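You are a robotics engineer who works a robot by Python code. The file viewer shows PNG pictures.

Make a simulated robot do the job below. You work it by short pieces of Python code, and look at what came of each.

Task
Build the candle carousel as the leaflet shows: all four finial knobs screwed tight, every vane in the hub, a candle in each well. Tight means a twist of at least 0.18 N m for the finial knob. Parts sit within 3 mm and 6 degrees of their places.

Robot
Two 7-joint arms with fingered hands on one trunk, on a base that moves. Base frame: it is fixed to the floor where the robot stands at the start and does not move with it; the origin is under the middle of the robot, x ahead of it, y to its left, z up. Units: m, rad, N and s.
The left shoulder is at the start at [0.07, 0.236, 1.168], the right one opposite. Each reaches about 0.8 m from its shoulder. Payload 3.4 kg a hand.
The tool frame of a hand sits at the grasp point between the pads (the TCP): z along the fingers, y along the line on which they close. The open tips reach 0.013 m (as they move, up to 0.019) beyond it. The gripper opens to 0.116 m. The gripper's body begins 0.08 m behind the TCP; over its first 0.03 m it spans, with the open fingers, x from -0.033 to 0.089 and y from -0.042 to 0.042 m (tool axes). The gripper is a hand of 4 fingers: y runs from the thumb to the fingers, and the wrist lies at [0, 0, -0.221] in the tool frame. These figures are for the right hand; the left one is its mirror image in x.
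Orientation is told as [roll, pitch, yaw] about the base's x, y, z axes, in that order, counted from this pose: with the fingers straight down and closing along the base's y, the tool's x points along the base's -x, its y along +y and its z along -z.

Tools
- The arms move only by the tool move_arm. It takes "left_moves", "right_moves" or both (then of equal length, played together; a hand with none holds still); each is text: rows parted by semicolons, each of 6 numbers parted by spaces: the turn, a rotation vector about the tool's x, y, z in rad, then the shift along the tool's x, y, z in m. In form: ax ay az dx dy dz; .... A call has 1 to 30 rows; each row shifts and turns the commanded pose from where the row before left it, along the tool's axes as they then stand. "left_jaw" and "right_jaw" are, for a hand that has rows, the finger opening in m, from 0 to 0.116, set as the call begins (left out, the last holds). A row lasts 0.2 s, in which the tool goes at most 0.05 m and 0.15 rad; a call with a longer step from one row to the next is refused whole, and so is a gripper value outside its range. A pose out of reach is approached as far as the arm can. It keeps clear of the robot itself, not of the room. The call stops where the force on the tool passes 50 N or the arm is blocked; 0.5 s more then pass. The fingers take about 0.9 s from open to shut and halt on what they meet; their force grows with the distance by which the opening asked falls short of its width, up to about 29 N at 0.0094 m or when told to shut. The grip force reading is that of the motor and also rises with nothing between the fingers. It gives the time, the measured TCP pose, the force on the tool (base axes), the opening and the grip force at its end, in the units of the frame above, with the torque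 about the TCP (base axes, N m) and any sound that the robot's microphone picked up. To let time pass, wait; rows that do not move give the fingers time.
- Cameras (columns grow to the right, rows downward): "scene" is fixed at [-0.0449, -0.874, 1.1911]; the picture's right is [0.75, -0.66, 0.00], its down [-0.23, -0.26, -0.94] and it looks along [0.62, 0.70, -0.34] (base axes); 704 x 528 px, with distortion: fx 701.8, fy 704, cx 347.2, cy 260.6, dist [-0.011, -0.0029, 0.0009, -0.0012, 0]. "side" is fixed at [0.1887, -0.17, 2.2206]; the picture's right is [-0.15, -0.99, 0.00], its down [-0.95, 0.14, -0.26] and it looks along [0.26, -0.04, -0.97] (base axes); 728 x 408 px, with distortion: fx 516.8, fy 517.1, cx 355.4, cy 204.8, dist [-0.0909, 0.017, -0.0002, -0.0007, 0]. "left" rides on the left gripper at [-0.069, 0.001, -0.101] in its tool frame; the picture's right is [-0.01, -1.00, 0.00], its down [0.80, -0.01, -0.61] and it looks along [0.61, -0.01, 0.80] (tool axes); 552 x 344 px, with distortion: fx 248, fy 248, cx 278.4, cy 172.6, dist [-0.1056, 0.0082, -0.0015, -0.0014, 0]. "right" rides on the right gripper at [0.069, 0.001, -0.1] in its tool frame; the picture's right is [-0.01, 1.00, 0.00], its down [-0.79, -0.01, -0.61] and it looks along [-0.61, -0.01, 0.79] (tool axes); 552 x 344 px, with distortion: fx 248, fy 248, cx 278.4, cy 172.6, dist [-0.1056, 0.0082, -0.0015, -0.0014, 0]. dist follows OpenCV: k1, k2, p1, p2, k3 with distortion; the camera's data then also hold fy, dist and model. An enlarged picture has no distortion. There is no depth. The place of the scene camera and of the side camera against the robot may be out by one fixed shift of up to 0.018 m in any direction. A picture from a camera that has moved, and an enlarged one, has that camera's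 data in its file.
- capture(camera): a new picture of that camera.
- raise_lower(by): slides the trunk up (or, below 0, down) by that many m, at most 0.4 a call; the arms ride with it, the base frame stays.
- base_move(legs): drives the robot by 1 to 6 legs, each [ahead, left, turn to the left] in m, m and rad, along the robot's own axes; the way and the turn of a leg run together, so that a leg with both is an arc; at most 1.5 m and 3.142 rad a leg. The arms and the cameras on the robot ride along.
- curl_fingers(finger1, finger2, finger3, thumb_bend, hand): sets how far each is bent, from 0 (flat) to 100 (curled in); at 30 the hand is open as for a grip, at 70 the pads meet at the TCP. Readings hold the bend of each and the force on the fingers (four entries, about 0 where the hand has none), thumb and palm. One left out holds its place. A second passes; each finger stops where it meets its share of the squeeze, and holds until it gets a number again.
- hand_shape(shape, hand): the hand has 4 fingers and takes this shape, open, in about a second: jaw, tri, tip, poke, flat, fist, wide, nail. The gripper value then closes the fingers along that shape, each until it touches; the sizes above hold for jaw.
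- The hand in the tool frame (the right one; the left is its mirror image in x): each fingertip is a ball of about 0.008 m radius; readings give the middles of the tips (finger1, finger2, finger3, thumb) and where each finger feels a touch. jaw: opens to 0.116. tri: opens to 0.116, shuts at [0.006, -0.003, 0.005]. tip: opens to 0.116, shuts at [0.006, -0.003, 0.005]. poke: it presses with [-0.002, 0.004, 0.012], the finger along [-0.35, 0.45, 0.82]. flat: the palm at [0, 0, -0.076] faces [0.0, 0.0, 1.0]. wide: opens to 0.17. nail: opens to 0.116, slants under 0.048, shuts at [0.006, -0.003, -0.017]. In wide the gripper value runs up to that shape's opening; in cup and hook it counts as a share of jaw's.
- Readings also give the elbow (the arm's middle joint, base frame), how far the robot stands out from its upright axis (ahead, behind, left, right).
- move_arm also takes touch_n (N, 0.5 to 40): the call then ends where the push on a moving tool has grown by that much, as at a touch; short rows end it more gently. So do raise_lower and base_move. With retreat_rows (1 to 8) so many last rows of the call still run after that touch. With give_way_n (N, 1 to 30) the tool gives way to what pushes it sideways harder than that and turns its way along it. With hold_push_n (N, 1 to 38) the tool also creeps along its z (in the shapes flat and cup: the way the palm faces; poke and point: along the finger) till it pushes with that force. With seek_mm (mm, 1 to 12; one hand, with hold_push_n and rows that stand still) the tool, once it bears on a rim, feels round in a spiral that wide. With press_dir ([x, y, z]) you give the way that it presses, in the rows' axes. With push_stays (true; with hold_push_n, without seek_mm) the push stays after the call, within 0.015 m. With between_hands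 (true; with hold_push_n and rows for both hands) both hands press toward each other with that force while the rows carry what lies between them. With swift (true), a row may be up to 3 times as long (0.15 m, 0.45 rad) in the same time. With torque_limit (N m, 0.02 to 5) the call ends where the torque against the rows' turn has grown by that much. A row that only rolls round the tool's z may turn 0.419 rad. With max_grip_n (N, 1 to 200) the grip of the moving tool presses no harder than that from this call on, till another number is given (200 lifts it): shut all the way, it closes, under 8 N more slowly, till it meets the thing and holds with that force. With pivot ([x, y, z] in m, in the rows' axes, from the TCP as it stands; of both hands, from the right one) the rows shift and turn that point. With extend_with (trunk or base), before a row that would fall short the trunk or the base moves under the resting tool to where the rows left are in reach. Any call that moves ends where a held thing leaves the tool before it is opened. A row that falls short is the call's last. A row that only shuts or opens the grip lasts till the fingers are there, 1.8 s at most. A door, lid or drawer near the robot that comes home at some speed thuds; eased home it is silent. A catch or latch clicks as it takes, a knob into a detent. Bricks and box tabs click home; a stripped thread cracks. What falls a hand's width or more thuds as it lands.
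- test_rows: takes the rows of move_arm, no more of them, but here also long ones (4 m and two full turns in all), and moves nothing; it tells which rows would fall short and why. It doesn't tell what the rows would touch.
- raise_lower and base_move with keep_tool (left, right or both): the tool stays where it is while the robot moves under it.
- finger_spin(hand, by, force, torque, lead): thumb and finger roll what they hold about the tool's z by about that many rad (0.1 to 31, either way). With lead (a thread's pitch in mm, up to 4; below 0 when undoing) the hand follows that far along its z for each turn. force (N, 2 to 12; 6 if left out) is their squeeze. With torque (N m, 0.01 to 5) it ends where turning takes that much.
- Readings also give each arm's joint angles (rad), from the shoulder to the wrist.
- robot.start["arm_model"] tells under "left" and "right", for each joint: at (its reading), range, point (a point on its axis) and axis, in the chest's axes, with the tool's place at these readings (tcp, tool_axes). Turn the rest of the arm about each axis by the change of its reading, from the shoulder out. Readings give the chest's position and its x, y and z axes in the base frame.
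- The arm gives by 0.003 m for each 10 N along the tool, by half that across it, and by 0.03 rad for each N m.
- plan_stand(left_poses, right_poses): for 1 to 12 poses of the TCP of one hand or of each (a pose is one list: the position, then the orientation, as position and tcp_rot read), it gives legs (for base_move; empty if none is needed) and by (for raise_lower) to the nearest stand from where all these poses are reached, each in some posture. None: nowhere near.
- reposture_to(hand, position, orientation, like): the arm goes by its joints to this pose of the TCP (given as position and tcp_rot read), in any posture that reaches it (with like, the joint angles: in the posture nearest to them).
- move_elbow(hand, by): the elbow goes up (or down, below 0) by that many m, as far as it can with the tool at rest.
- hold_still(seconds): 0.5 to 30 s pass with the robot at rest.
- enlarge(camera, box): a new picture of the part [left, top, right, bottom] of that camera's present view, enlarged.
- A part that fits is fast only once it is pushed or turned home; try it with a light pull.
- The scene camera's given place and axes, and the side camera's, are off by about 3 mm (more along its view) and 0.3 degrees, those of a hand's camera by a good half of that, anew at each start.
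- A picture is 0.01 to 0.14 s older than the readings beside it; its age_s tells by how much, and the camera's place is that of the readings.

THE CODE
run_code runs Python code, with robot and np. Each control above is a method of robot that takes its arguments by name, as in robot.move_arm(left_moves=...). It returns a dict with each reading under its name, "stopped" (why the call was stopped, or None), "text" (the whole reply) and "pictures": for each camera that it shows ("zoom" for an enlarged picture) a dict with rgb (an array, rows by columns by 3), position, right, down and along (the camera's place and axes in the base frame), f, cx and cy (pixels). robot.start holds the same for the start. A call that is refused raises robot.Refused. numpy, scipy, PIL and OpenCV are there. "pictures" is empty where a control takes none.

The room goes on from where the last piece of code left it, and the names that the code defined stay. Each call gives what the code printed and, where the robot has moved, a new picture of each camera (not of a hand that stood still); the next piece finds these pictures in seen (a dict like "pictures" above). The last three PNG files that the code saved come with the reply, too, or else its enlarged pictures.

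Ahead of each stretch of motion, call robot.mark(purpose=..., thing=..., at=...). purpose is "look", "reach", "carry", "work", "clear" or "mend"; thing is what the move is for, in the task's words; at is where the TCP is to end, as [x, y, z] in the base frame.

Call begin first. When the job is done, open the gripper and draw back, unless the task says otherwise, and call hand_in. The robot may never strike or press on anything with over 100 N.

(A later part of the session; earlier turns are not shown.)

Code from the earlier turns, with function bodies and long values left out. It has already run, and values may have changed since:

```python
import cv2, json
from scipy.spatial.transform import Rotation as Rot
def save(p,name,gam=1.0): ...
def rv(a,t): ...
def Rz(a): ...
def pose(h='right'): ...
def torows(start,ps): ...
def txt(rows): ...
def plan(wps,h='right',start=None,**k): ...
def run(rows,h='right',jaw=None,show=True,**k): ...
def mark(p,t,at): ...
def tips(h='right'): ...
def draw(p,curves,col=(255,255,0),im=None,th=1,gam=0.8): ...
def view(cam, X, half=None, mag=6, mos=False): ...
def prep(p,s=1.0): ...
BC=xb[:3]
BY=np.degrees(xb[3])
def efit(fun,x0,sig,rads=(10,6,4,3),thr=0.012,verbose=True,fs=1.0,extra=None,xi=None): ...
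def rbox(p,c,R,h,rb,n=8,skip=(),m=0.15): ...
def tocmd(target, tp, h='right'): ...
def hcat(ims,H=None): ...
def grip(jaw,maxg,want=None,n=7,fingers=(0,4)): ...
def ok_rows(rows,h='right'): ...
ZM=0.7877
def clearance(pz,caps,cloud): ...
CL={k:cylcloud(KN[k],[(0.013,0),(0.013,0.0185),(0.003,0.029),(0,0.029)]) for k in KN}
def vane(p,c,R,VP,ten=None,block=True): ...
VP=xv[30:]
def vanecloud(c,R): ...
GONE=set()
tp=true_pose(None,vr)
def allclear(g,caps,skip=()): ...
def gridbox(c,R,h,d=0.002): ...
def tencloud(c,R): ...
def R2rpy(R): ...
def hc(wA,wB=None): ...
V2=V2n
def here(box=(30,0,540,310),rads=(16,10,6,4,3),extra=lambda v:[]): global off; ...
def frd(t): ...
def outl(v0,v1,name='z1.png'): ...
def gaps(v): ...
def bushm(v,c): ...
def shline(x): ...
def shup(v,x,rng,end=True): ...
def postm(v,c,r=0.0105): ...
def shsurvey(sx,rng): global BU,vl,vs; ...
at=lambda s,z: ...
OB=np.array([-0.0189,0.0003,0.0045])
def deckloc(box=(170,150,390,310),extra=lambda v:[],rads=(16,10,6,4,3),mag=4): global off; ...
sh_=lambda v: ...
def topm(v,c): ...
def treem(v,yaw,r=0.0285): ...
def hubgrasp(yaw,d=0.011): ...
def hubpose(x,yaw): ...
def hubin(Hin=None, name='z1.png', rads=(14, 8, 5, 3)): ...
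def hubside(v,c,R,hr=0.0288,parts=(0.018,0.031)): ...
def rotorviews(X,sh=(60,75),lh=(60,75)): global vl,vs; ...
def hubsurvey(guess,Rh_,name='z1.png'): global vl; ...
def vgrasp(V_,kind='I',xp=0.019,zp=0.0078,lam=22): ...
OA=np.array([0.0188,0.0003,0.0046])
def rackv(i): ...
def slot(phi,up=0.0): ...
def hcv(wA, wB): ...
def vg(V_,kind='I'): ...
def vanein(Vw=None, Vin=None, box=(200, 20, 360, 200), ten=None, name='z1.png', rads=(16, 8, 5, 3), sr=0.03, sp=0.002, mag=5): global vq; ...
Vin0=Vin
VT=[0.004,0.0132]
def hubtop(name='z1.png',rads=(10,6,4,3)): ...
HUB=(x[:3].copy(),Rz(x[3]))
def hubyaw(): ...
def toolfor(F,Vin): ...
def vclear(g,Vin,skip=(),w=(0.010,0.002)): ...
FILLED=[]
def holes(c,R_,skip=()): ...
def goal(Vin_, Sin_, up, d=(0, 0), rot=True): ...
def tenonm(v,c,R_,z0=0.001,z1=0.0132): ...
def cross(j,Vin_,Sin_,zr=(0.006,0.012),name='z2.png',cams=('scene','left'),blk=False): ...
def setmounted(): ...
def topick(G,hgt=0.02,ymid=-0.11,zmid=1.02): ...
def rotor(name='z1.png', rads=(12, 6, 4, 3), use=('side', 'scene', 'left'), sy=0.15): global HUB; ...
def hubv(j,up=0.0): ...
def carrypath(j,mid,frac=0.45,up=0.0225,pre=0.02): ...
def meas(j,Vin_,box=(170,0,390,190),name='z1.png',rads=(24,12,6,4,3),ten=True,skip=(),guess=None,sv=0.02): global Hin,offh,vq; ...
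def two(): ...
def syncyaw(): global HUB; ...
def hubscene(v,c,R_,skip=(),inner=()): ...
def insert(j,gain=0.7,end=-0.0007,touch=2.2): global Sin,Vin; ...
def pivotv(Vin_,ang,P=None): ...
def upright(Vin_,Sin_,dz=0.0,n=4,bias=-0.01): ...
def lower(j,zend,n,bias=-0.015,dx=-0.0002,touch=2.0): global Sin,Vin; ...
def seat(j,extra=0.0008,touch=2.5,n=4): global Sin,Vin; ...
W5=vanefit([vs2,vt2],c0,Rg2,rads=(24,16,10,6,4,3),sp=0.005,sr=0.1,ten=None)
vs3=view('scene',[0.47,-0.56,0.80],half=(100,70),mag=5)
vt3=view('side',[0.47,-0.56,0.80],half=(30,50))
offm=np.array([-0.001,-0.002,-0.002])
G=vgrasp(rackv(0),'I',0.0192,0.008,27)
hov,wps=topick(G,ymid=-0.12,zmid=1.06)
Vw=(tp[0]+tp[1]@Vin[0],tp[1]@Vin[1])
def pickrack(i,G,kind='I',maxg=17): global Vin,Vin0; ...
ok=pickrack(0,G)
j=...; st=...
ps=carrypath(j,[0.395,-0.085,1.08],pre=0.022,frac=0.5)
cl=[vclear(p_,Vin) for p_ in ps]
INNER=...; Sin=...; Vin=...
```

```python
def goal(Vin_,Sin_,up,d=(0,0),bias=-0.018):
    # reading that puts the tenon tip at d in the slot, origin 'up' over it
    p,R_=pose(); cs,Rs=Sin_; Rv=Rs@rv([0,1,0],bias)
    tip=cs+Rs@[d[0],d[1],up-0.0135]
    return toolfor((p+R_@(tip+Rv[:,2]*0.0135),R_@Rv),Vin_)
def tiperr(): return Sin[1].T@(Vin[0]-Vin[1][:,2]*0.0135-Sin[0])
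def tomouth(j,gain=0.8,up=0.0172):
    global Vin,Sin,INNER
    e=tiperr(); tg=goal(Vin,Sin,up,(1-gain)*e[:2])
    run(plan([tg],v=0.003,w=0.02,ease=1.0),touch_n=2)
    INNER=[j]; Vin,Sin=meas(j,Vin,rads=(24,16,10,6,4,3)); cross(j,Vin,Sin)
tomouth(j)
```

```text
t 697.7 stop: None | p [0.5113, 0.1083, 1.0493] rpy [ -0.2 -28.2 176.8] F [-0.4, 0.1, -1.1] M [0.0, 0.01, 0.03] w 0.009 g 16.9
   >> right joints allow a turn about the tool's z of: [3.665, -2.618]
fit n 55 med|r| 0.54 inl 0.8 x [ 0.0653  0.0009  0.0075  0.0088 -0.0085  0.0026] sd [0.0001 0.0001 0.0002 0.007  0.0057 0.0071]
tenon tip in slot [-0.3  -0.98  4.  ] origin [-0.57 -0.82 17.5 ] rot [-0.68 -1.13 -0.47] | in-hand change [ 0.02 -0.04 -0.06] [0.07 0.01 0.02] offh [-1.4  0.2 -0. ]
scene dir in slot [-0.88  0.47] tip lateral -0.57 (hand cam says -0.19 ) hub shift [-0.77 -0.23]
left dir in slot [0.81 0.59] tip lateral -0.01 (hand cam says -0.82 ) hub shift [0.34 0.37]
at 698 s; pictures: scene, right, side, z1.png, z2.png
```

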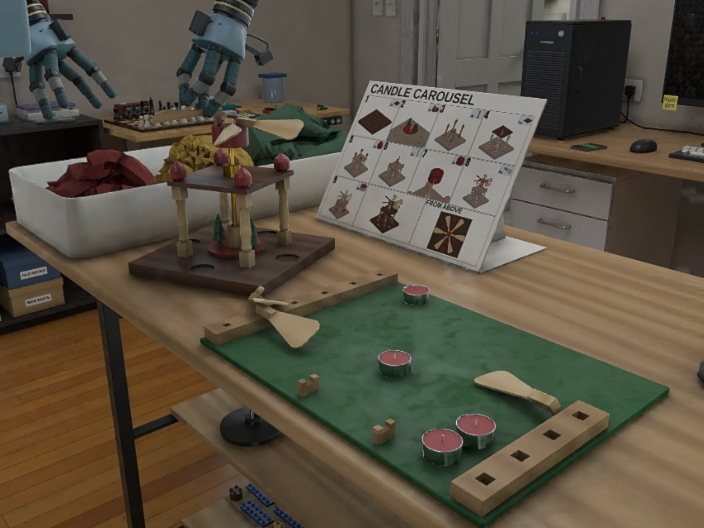

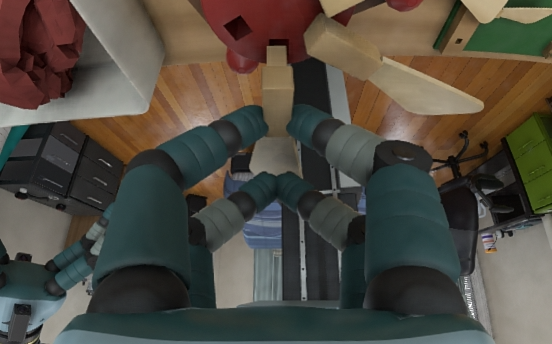

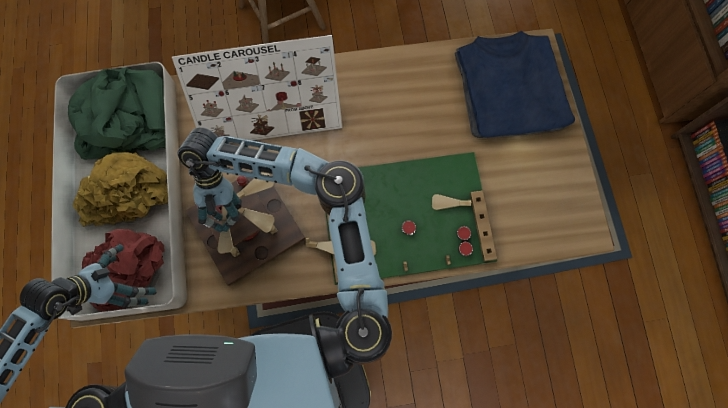

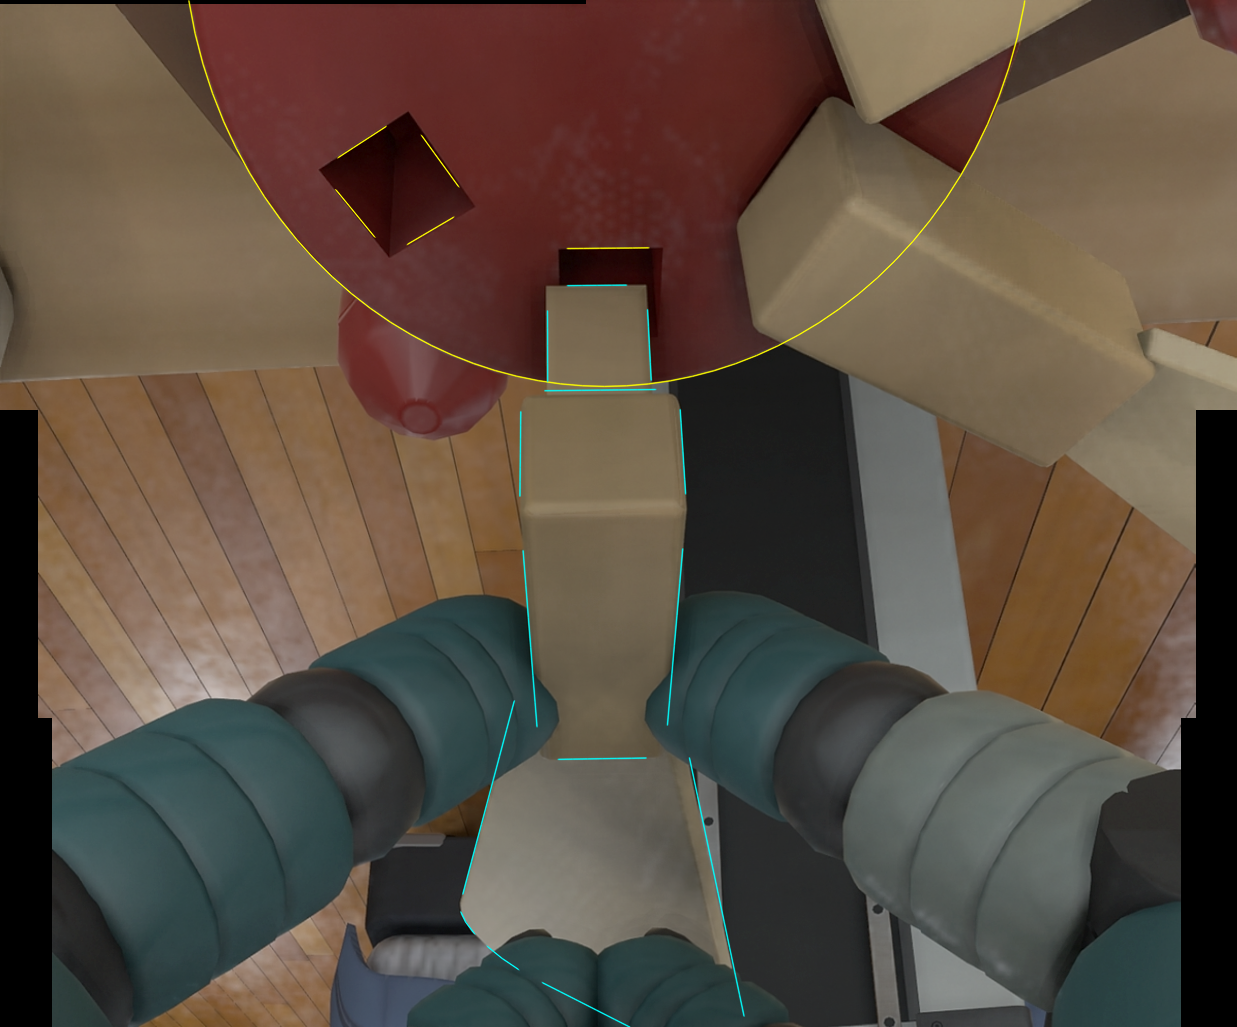

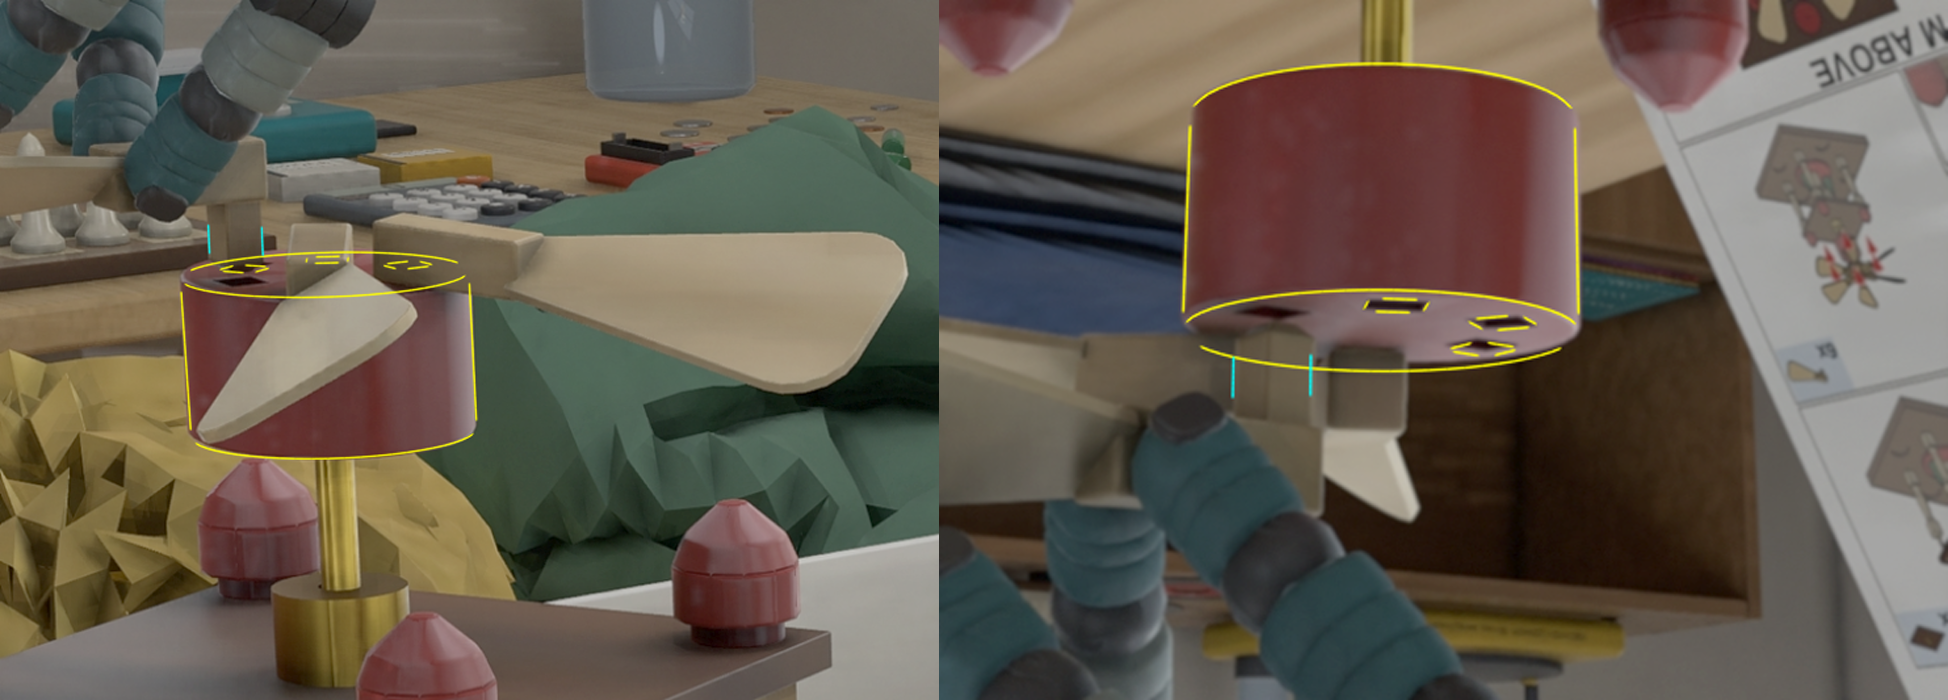

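```python
def enter(j,gain=0.9,zend=0.0095,touch=1.5,dx=-0.0002):
    global Vin,Sin
    e=tiperr(); d=(1-gain)*e[:2]+[dx,0]; z0=e[2]+0.0135
    zs=[z0-0.0005]+list(z0-0.0005+(zend-z0+0.0005)*np.array([0.12,0.3,0.52,0.77,1.0]))
    ps=[goal(Vin,Sin,z,d) for z in zs]
    mark('work','vane',goal(Vin,Sin,0)[0])
    r=run(torows(pose(),ps),touch_n=touch); tips()
    Vin,Sin=meas(j,Vin,rads=(20,14,10,6,4,3),skip=(j,),ten=False,sv=0.05); two(); return r
r=enter(j)
```

```text
t 699.5 stop: None | p [0.5113, 0.1086, 1.0417] rpy [ -0.2 -28.4 177.3] F [0.0, -0.9, 0.5] M [0.02, 0.0, -0.01] w 0.009 g 16.7
   >> right joints allow a turn about the tool's z of: [3.665, -2.618]
tips tool [[0.0184, 0.0108, 0.0044], [-0.0193, 0.0048, 0.002], [-0.0191, -0.0065, 0.0021], [0.0189, -0.0108, 0.0039]] forces [15.9, 0.1, 0.0, 0.1, 15.9, 0.1]
fit n 55 med|r| 0.5 inl 0.82 x [ 0.0614  0.0005 -0.0002  0.0247 -0.     -0.0071] sd [0.0001 0.0001 0.0002 0.0041 0.0045 0.0049]
tenon tip in slot [ 0.23 -0.08 -4.67] origin [ 0.1  -0.17  8.83] rot [ 0.34 -0.56  0.6 ] | in-hand change [-0.28 -0.05  0.12] [ 0.04  0.21 -0.02] offh [-1.6 -1.  -0.9]
at 700 s; pictures: scene, right, side, z1.png, z2.png
```

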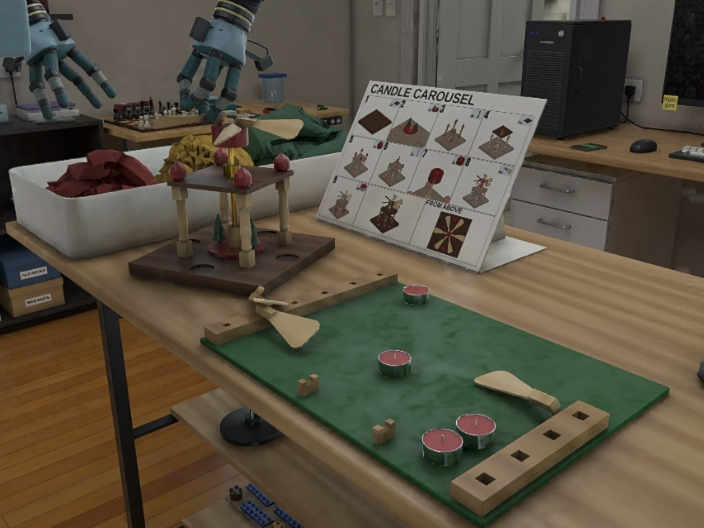

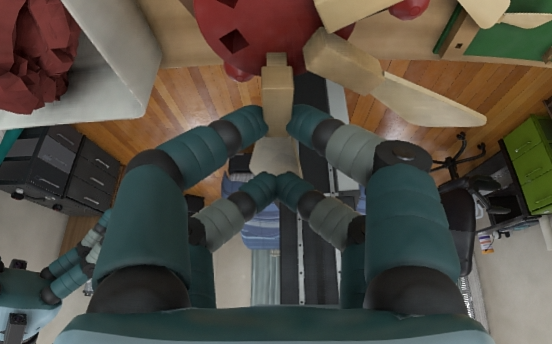

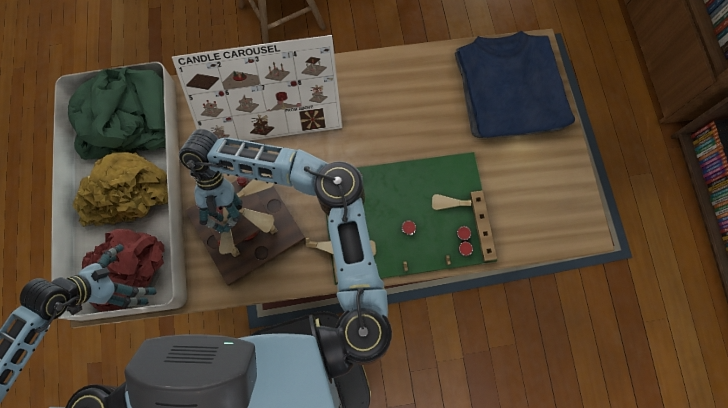

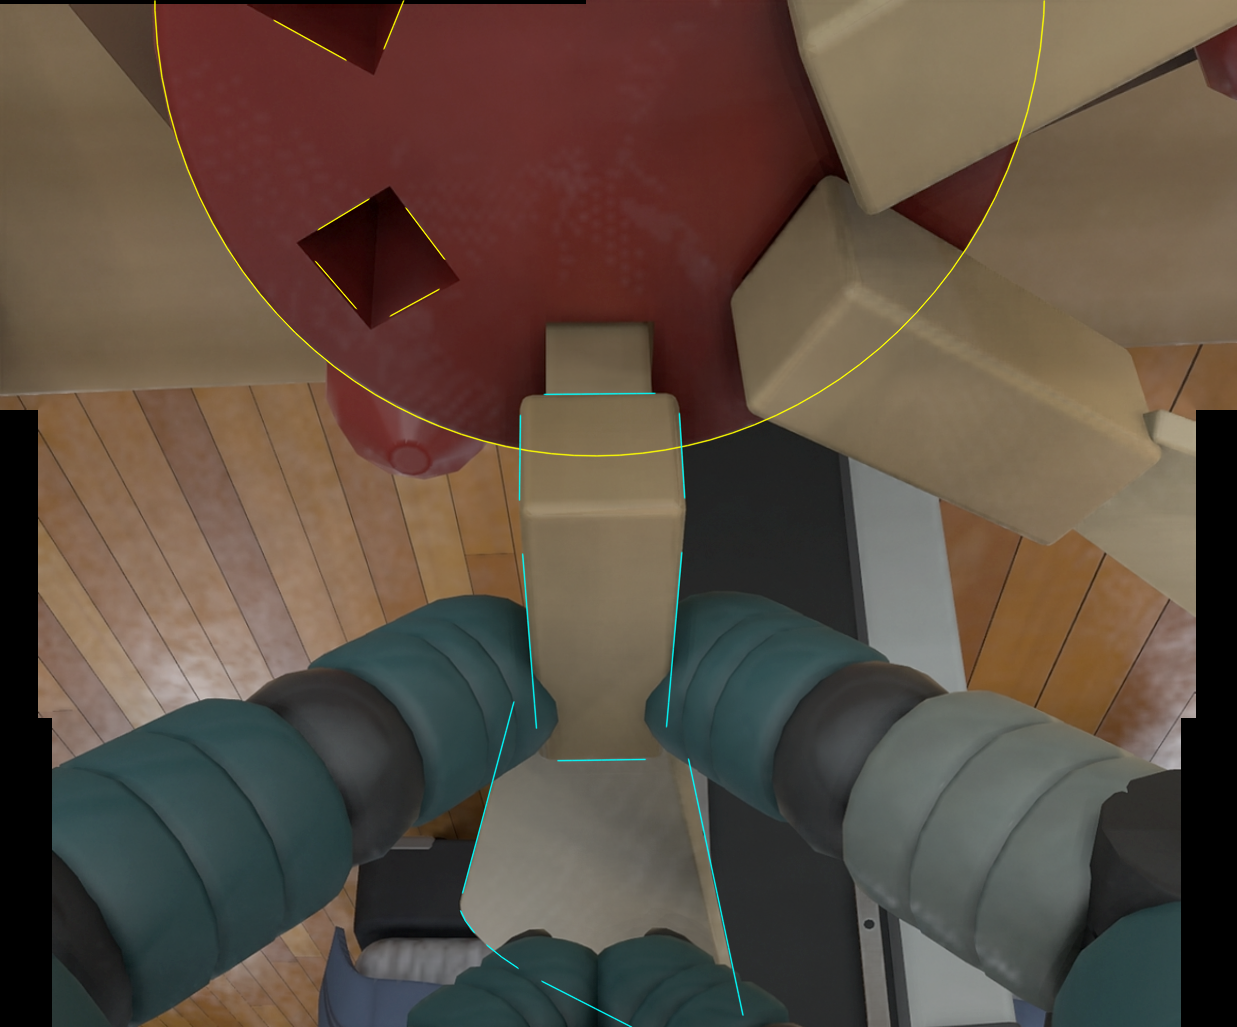

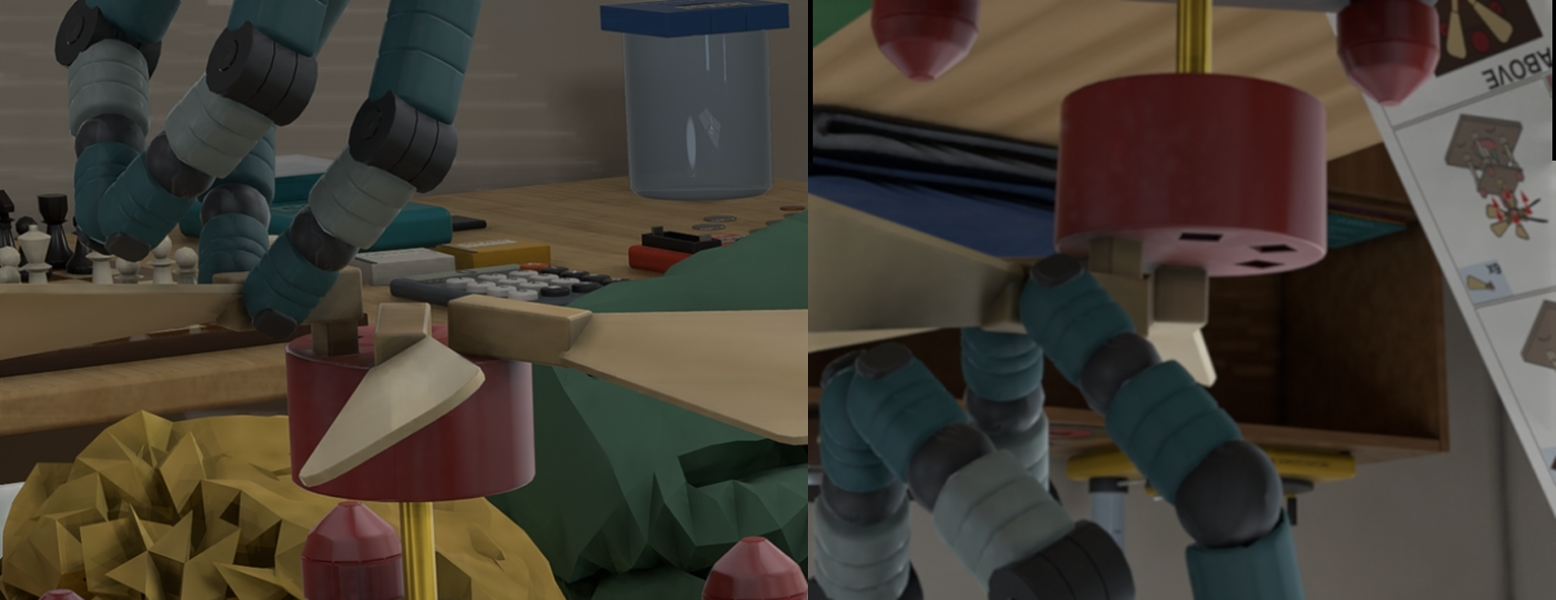

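```python
seat(j,extra=0.0009,n=5)
```

```text
t 701.2 stop: None | p [0.5114, 0.1075, 1.0321] rpy [ -0.2 -28.3 177.3] F [0.1, 0.6, 0.6] M [-0.01, -0.02, 0.0] w 0.009 g 16.8
   >> right joints allow a turn about the tool's z of: [3.665, -2.618]
tips tool [[0.0184, 0.0108, 0.0044], [-0.0193, 0.0048, 0.002], [-0.0191, -0.0065, 0.0021], [0.0189, -0.0108, 0.0039]] forces [16.1, 0.1, 0.1, 0.0, 16.2, 0.1]
fit n 65 med|r| 0.6 inl 0.77 x [ 0.0574  0.0003 -0.0082  0.0169 -0.0131  0.0061] sd [0.0001 0.0001 0.0001 0.0041 0.0037 0.004 ]
tenon tip in slot [  0.44  -0.11 -13.02] origin [ 0.52 -0.1   0.48] rot [-0.08  0.36 -0.07] | in-hand change [-0.27 -0.06 -0.21] [0.03 1.6  0.09] offh [-2.  -0.1 -0.2]
at 701 s; pictures: scene, right, side, z1.png, z2.png
```

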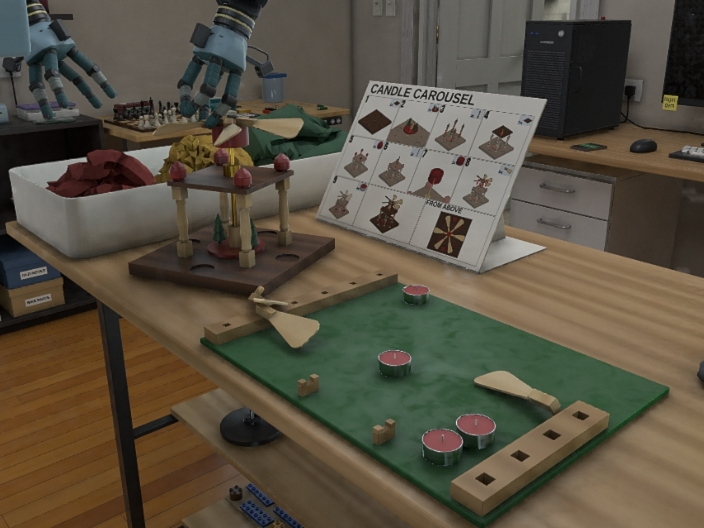

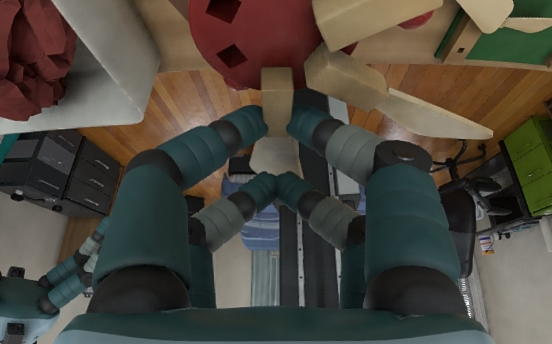

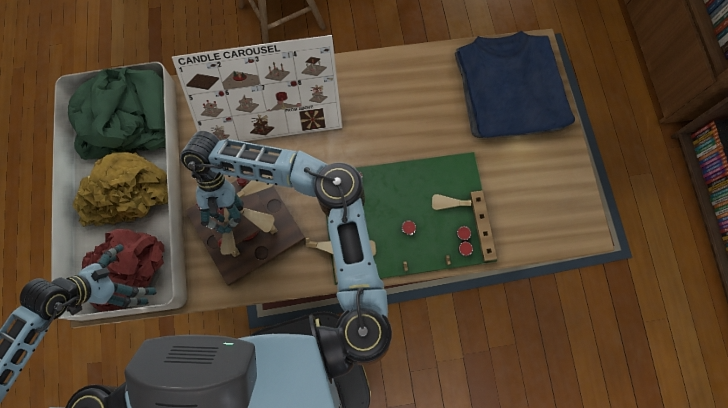

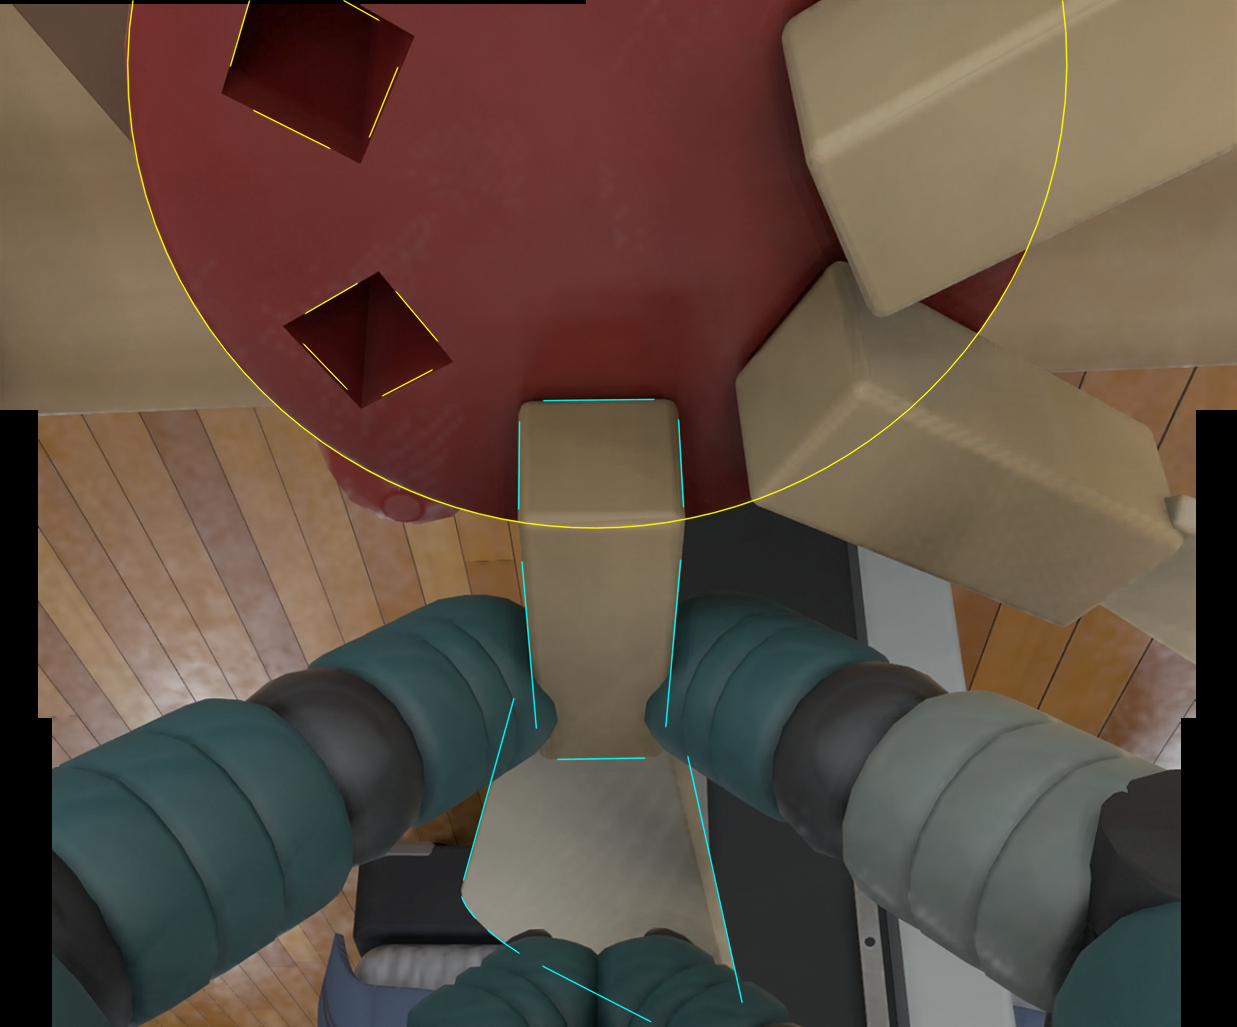

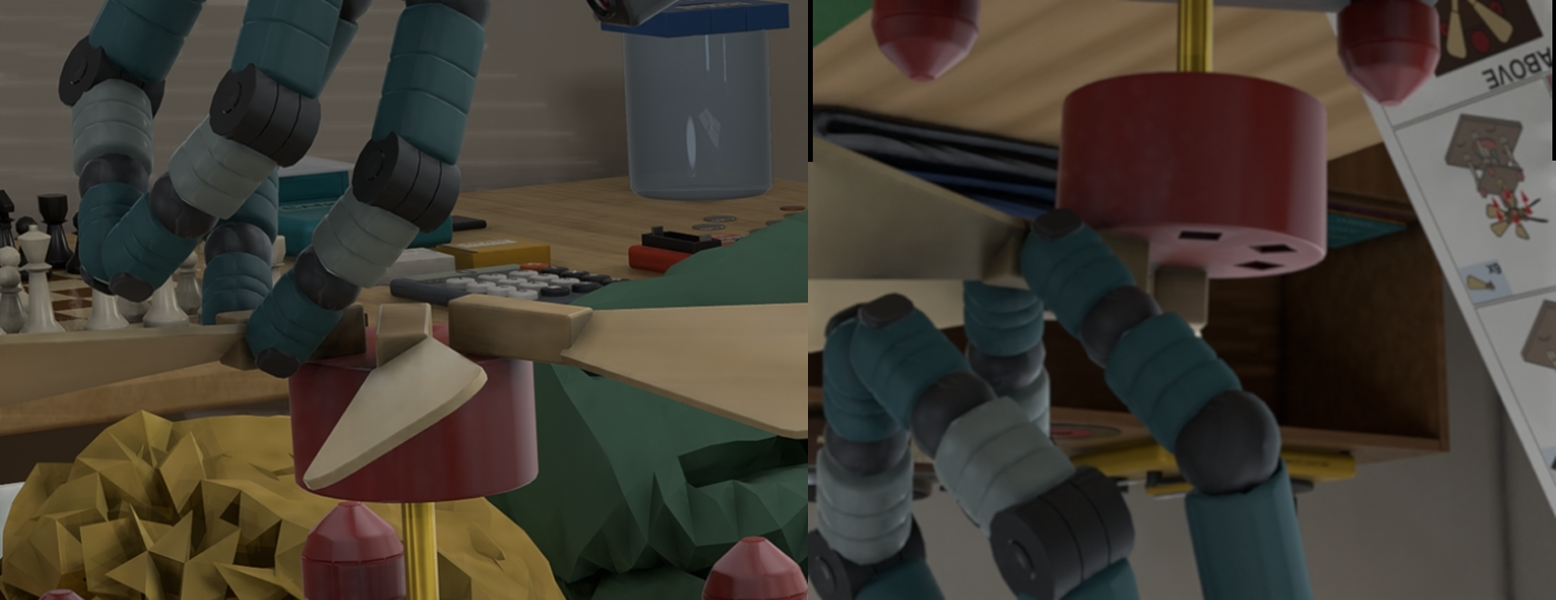

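```python
syncyaw(); FILLED.append(3); setmounted(); INNER=[]
st=pose()
def test(ps,h='right',st=None):
    st=st or pose(h); t=robot.test_rows(**{h+'_moves':txt(torows(st,ps))})['text']; return t
for lam in (27,20):
  for seq in ([3,4,5,0],[3,2,1,0]):
    ps=[]
    for jj in seq:
        g=vgrasp(hubv(jj,0.04),'I',0.019,0.007,lam); ps.append(g)
    ps.append(vgrasp(hubv(0,0.0),'I',0.019,0.007,lam))
    print(lam,seq,test(ps)[:900]); print()
```

```text
hub yaw -3.57
27 [3, 4, 5, 0] every row is in reach
right fingertips at the last pose, as now bent (base frame): [[0.601, 0.113, 1.019], [0.634, 0.104, 1.038], [0.633, 0.094, 1.038], [0.6, 0.091, 1.019]]

27 [3, 2, 1, 0] every row is in reach
right fingertips at the last pose, as now bent (base frame): [[0.601, 0.113, 1.019], [0.634, 0.104, 1.038], [0.633, 0.094, 1.038], [0.6, 0.091, 1.019]]

20 [3, 4, 5, 0] right hand would fall short: row 4, 5 (row 4: joint 7 at its end (1 is at the shoulder); short by 0.005 m and 0.105 rad; another posture of the arm reaches the last pose; with extend_with the robot looks for a place from which the rows are in reach)
right fingertips at the last pose, as now bent (base frame): [[0.602, 0.113, 1.019], [0.636, 0.104, 1.034], [0.635, 0.094, 1.034], [0.6, 0.091, 1.019]]

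20 [3, 2, 1, 0] every row is in reach
right fingertips at the last pose, as now bent (base frame): [[0.602, 0.113, 1.019], [0.636, 0.104, 1.034], [0.635, 0.094, 1.034], [0.6, 0.091, 1.019]]
at 701 s; pictures: scene, side
```

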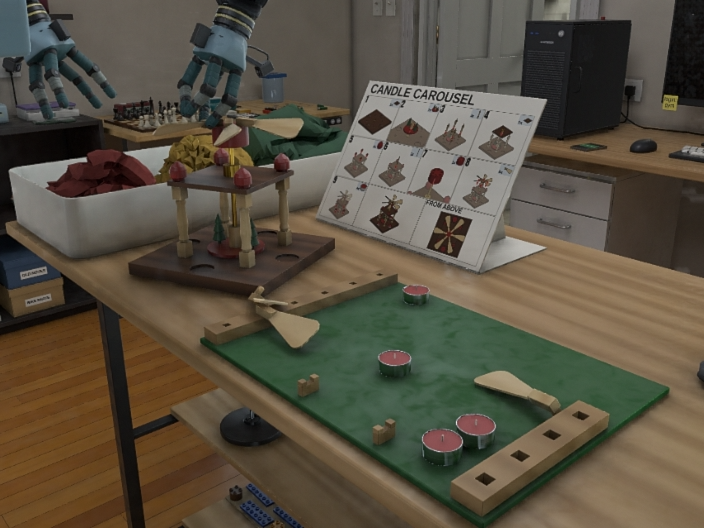

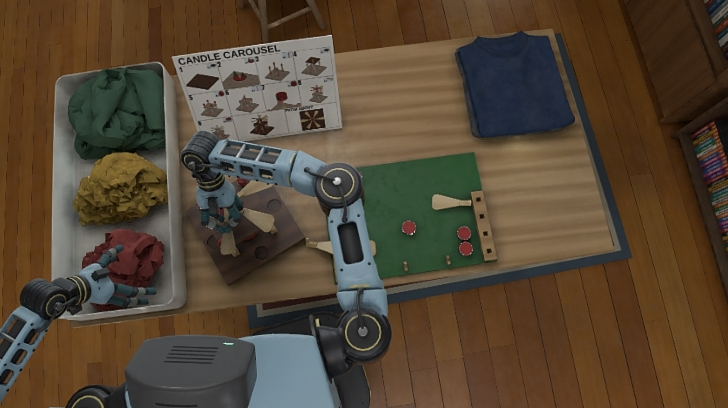

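```python
print(V2[0],np.round(V2[1],3))
vs4=view('scene',V2[0]+V2[1][:,0]*0.035,half=(45,34)); prep(vs4)
vt4=view('side',V2[0]+V2[1][:,0]*0.035,half=(40,30)); prep(vt4)
save(hcat([cv2.resize(draw(vs4,vane(vs4,*V2,VP,VT),gam=0.6),None,fx=1.5,fy=1.5),draw(vt4,vane(vt4,*V2,VP,VT),gam=0.6)],700),'z1.png')
for k in('base','deck','knobs','pillars','rack','w2'): print(k,CL[k].shape,CL[k].min(0),CL[k].max(0))
bc=[BC[:2]+Rz(np.radians(BY))[:2,:2]@q for q in np.array([[1,1],[1,-1],[-1,-1],[-1,1]])*0.125]; print(np.round(bc,4))
TABLE=0.7818
def floorclear(g,caps):
    m=1
    for a,b,r in caps:
        for q in(a,b):
            w=g[0]+g[1]@q; z0=ZM if (w[1]<-0.113 and w[1]>-0.6) else TABLE
            m=min(m,w[2]-r-z0)
    return m
```

```text
[ 0.4864 -0.0642  0.7922] [[-0.31  -0.617 -0.723]
 [-0.9    0.436  0.013]
 [ 0.308  0.655 -0.69 ]]
base (9198, 3) [ 0.3988 -0.058   0.7817] [0.7291 0.2723 0.8007]
deck (3344, 3) [0.4659 0.0092 0.9212] [0.6615 0.2048 0.9292]
knobs (384, 3) [0.4705 0.0139 0.932 ] [0.6573 0.2006 0.9586]
pillars (2680, 3) [0.4738 0.0171 0.801 ] [0.654  0.1972 0.921 ]
rack (7984, 3) [ 0.3617 -0.1592  0.7877] [ 0.6832 -0.1266  0.8033]
w2 (1032, 3) [ 0.4321 -0.163   0.7783] [ 0.5    -0.0565  0.8249]
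[[ 0.6271  0.2723]
 [ 0.7285  0.0438]
 [ 0.5    -0.0576]
 [ 0.3986  0.1709]]
at 701 s; pictures: none, as the robot has not moved
```

View /tmp/z1.png

```text
The path /tmp/z1.png does not exist. Please provide a valid path.
```

```python
import os; print(os.getcwd())
save(hcat([draw(vs4,vane(vs4,*V2,VP,VT),gam=0.6),draw(vt4,vane(vt4,*V2,VP,VT),gam=0.6)],640),'z3.png')
def gen(V_,P,axis,theta,m,pair,flip):
    # pinch at P (vane frame) along vane axis 'y'/'x'/'z'; theta: approach lean; m: misalignment
    c,Rv=V_
    if axis=='y':
        a=np.array([0,1.,0]); h=np.array([np.sin(theta),0,-np.cos(theta)])   # h: from pinch toward the hand
    elif axis=='x':
        a=np.array([1.,0,0]); h=np.array([0,np.sin(theta),-np.cos(theta)])
    else:
        a=np.array([0,0,1.]); h=np.array([np.sin(theta),np.cos(theta),0])
    n=np.cross(a,h); dR=rv(n,m); a=dR@a; h=dR@h
    z=-Rv@h; y=Rv@a*flip; Q=np.c_[np.cross(y,z),y,z]
    return c+Rv@P-Q@(OA if pair=='A' else OB),Q
own=np.vstack([vanecloud(*V2),tencloud(*V2)])
def score(g,wo,wc,pair):
    caps=hc(wo); a=allclear(g,caps,skip=('w2',))[0]; f=round(1000*floorclear(g,caps),1)
    other=[c for c in hc(wc,0.0) if c[0][0]<-0.018 and abs(c[0][0]+0.019)<1e-6] if pair=='A' else [c for c in hc(0.0,wc) if abs(c[0][0]-0.019)<1e-6]
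    o=round(1000*clearance(g,other,own),1)
    return min(a[1],f,o+1),a,f,o
res=[]
for P,axis,wo,wc in [((0.022,0,0.004),'y',0.016,0.009),((0.022,0,0.003),'y',0.016,0.009),((0,0,-0.009),'y',0.012,0.005),((0,0,-0.010),'x',0.012,0.005),((0.022,0.002,0.006),'z',0.016,0.009)]:
    best=[]
    for th in np.radians([-45,-30,-15,0,15,30,45]):
        for m in np.radians([-20,-10,0,10,20]):
            for pair in 'AB':
                for flip in(1,-1):
                    g=gen(V2,np.array(P),axis,th,m,pair,flip)
                    if g[1][2,2]>-0.45: continue
                    s=score(g,wo,wc,pair); best.append((s[0],round(np.degrees(th)),round(np.degrees(m)),pair,flip,s[1:],np.round(np.degrees(R2rpy(g[1]))).tolist()))
    best.sort(key=lambda t:-t[0]); print(P,axis); [print('   ',b) for b in best[:4]]
```

```text
/workdir/runs/start0
(0.022, 0, 0.004) y
    (-1.4, 30, -20, 'B', -1, (('base', -1.4), np.float64(-0.4), np.float64(-1.3)), [-21.0, 5.0, -129.0])
    (-1.6, 30, -20, 'A', 1, (('base', -1.6), np.float64(-0.5), np.float64(-1.1)), [21.0, -5.0, 51.0])
    (-2.9, 30, -10, 'B', -1, (('rack', -2.9), np.float64(-2.8), np.float64(-1.0)), [-31.0, 5.0, -129.0])
    (-3.3, 30, -10, 'A', 1, (('rack', -3.3), np.float64(-3.1), np.float64(-0.9)), [31.0, -5.0, 51.0])
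(0.022, 0, 0.003) y
    (-1.5, 30, -20, 'B', -1, (('base', -1.5), np.float64(0.3), np.float64(-0.8)), [-21.0, 5.0, -129.0])
    (-1.8, 30, -20, 'A', 1, (('base', -1.8), np.float64(0.1), np.float64(-0.6)), [21.0, -5.0, 51.0])
    (-2.7, 30, -10, 'B', -1, (('rack', -2.7), np.float64(-2.1), np.float64(-0.7)), [-31.0, 5.0, -129.0])
    (-3.2, 30, -10, 'A', 1, (('rack', -3.2), np.float64(-2.4), np.float64(-0.5)), [31.0, -5.0, 51.0])
(0, 0, -0.009) y
    (np.float64(0.3), 0, -10, 'A', -1, (('base', 3.5), np.float64(0.3), np.float64(0.6)), [-33.0, -18.0, -109.0])
    (np.float64(-0.0), 0, -10, 'B', 1, (('base', 4.0), np.float64(-0.0), np.float64(0.6)), [33.0, 18.0, 71.0])
    (np.float64(-1.4), 0, 0, 'A', -1, (('rack', -0.0), np.float64(-1.4), np.float64(-0.7)), [-43.0, -18.0, -109.0])
    (np.float64(-1.9), 0, 0, 'B', 1, (('rack', -0.5), np.float64(-1.9), np.float64(-0.9)), [43.0, 18.0, 71.0])
(0, 0, -0.01) x
    (-6.8, 15, -20, 'A', 1, (('base', -6.8), np.float64(8.1), np.float64(21.1)), [0.0, -27.0, 152.0])
    (-6.8, 15, -20, 'B', -1, (('base', -6.8), np.float64(8.0), np.float64(21.1)), [-0.0, 27.0, -28.0])
    (-6.9, -15, -20, 'A', 1, (('base', -6.9), np.float64(6.5), np.float64(24.5)), [12.0, -54.0, 134.0])
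    (-6.9, 30, -20, 'A', -1, (('base', -6.9), np.float64(-0.6), np.float64(24.0)), [2.0, 13.0, -23.0])
(0.022, 0.002, 0.006) z
    (np.float64(-1.1), 30, 20, 'A', 1, (('base', -0.7), np.float64(-1.1), np.float64(5.4)), [-24.0, -4.0, 92.0])
    (np.float64(-1.3), 45, 20, 'A', 1, (('base', 8.7), np.float64(-1.3), np.float64(11.9)), [-25.0, -14.0, 103.0])
    (np.float64(-1.4), 30, 20, 'B', -1, (('base', -0.5), np.float64(-1.4), np.float64(5.4)), [24.0, 4.0, -88.0])
    (np.float64(-1.6), 45, 20, 'B', -1, (('base', 8.8), np.float64(-1.6), np.float64(12.0)), [25.0, 14.0, -77.0])
at 701 s; pictures: z3.png
```

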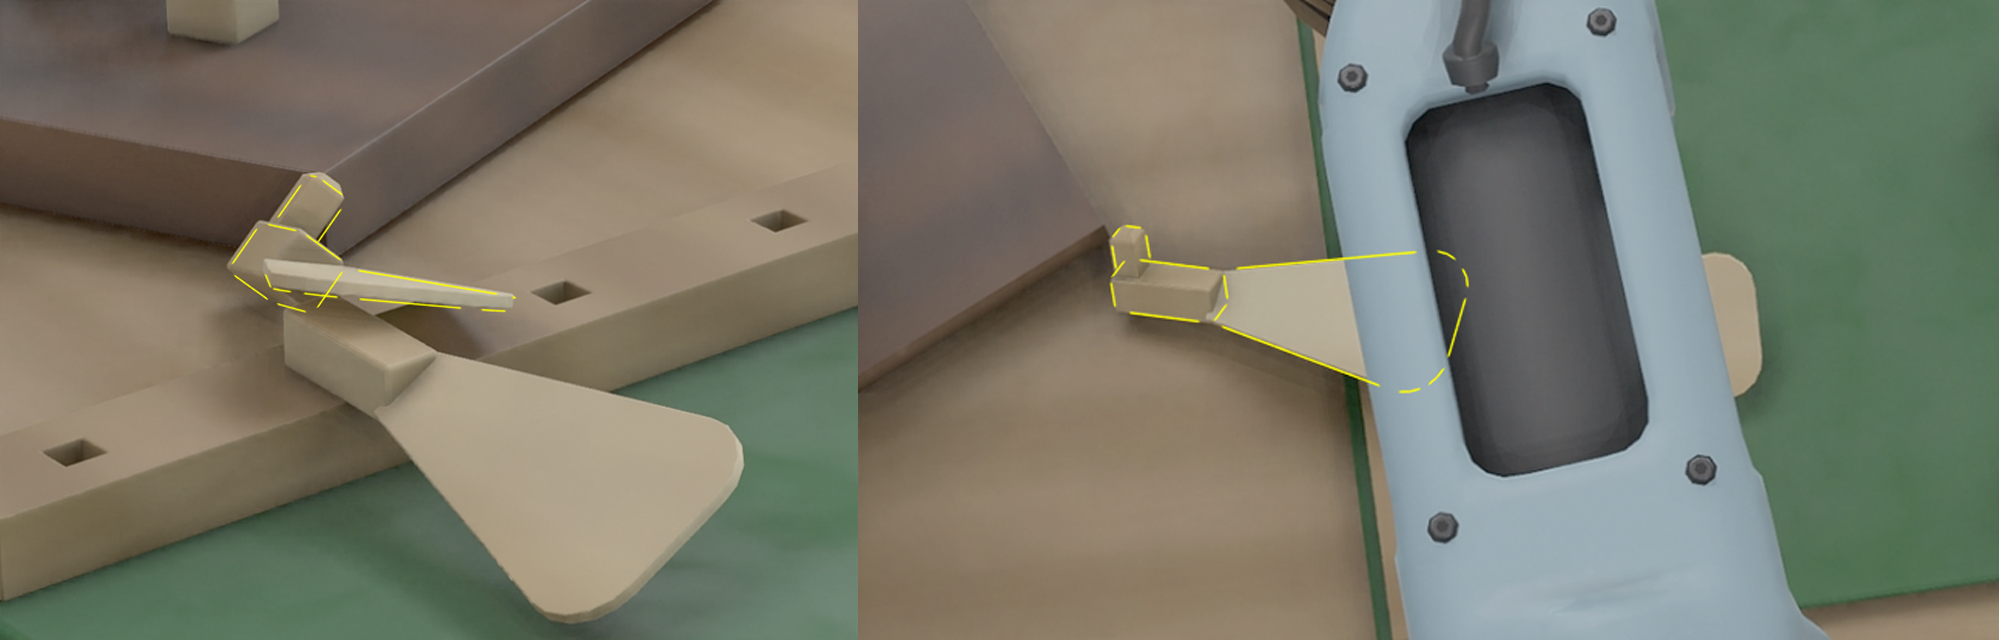

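```python
PR=np.array([0.468,-0.559,0.8105,np.radians(-0.8),0.089,0.017])
pr=lambda v,x:rbox(v,np.array([x[0],x[1],(x[2]+ZM)/2]),Rz(x[3]),[x[4],x[5],(x[2]-ZM)/2],0.0005,n=20,m=0.03)
PR=efit(lambda x:[(v,pr(v,x)) for v in(vs3,vt3)],PR,[0.004,0.003,0.003,0.03,0.005,0.002],rads=(24,16,10,6,4,3))
save(hcat([draw(v,pr(v,PR)+vane(v,*W5,VP,VT)) for v in(vs3,vt3)],700),'z1.png')
CL['prack']=gridbox(np.array([PR[0],PR[1],(PR[2]+ZM)/2]),Rz(PR[3]),[PR[4],PR[5],(PR[2]-ZM)/2])
def vgm(V_,xp,zp,lam,m):
    g=vgrasp(V_,'I',xp,zp,lam); P=V_[0]+V_[1]@[xp,0,zp]; dR=rv(g[1][:,0],np.radians(m)); return P+dR@(g[0]-P),dR@g[1]
own5=CL['w5']
for lam in(27,32):
  for m in(-10,-5,0,5,10):
    g=vgm(W5,0.018,0.0068,lam,m); caps=hc(0.020)
    B=[c for c in hc(0.009,0.0) if abs(c[0][0]+0.019)<1e-6]
    print(lam,m,np.round(np.degrees(R2rpy(g[1]))),allclear(g,caps,skip=('w5',)),'floor',round(1000*floorclear(g,caps),1),'B open',round(1000*clearance(g,[c for c in caps if abs(c[0][0]+0.019)<1e-6],own5),1),'B shut',round(1000*clearance(g,B,own5),1))
```

```text
fit n 179 med|r| 0.24 inl 0.99 x [ 0.4674 -0.5614  0.804  -0.0084  0.0925  0.0175] sd [0.0001 0.0001 0.0001 0.0007 0.0001 0.0001]
27 -10 [-22. -14.  91.] [('cC', 13.4), ('prack', 17.2), ('cB', 51.7)] floor 1.1 B open 5.3 B shut 3.1
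27 -5 [-27. -14.  91.] [('cC', 9.3), ('prack', 16.0), ('cB', 49.2)] floor -0.2 B open 4.1 B shut 2.5
27 0 [-32. -14.  91.] [('cC', 5.9), ('prack', 15.5), ('cB', 47.4)] floor -1.5 B open 2.8 B shut 1.9
27 5 [-37. -14.  91.] [('cC', 3.7), ('prack', 15.5), ('cB', 45.3)] floor -2.7 B open 1.4 B shut 1.4
27 10 [-42. -14.  91.] [('cC', 1.9), ('prack', 15.4), ('cB', 42.3)] floor -3.9 B open 0.0 B shut 0.9
32 -10 [-23. -18.  94.] [('prack', 13.7), ('cC', 14.2), ('cB', 51.0)] floor 1.0 B open 8.1 B shut 5.9
32 -5 [-28. -18.  94.] [('cC', 10.1), ('prack', 12.6), ('cB', 48.1)] floor -0.3 B open 6.8 B shut 5.3
32 0 [-33. -18.  94.] [('cC', 6.8), ('prack', 12.4), ('cB', 45.9)] floor -1.5 B open 5.6 B shut 4.8
32 5 [-38. -18.  94.] [('cC', 4.7), ('prack', 12.2), ('cB', 44.1)] floor -2.7 B open 4.3 B shut 4.2
32 10 [-43. -18.  94.] [('cC', 3.0), ('prack', 12.0), ('cB', 41.6)] floor -3.8 B open 2.8 B shut 3.7
at 701 s; pictures: z1.png
```

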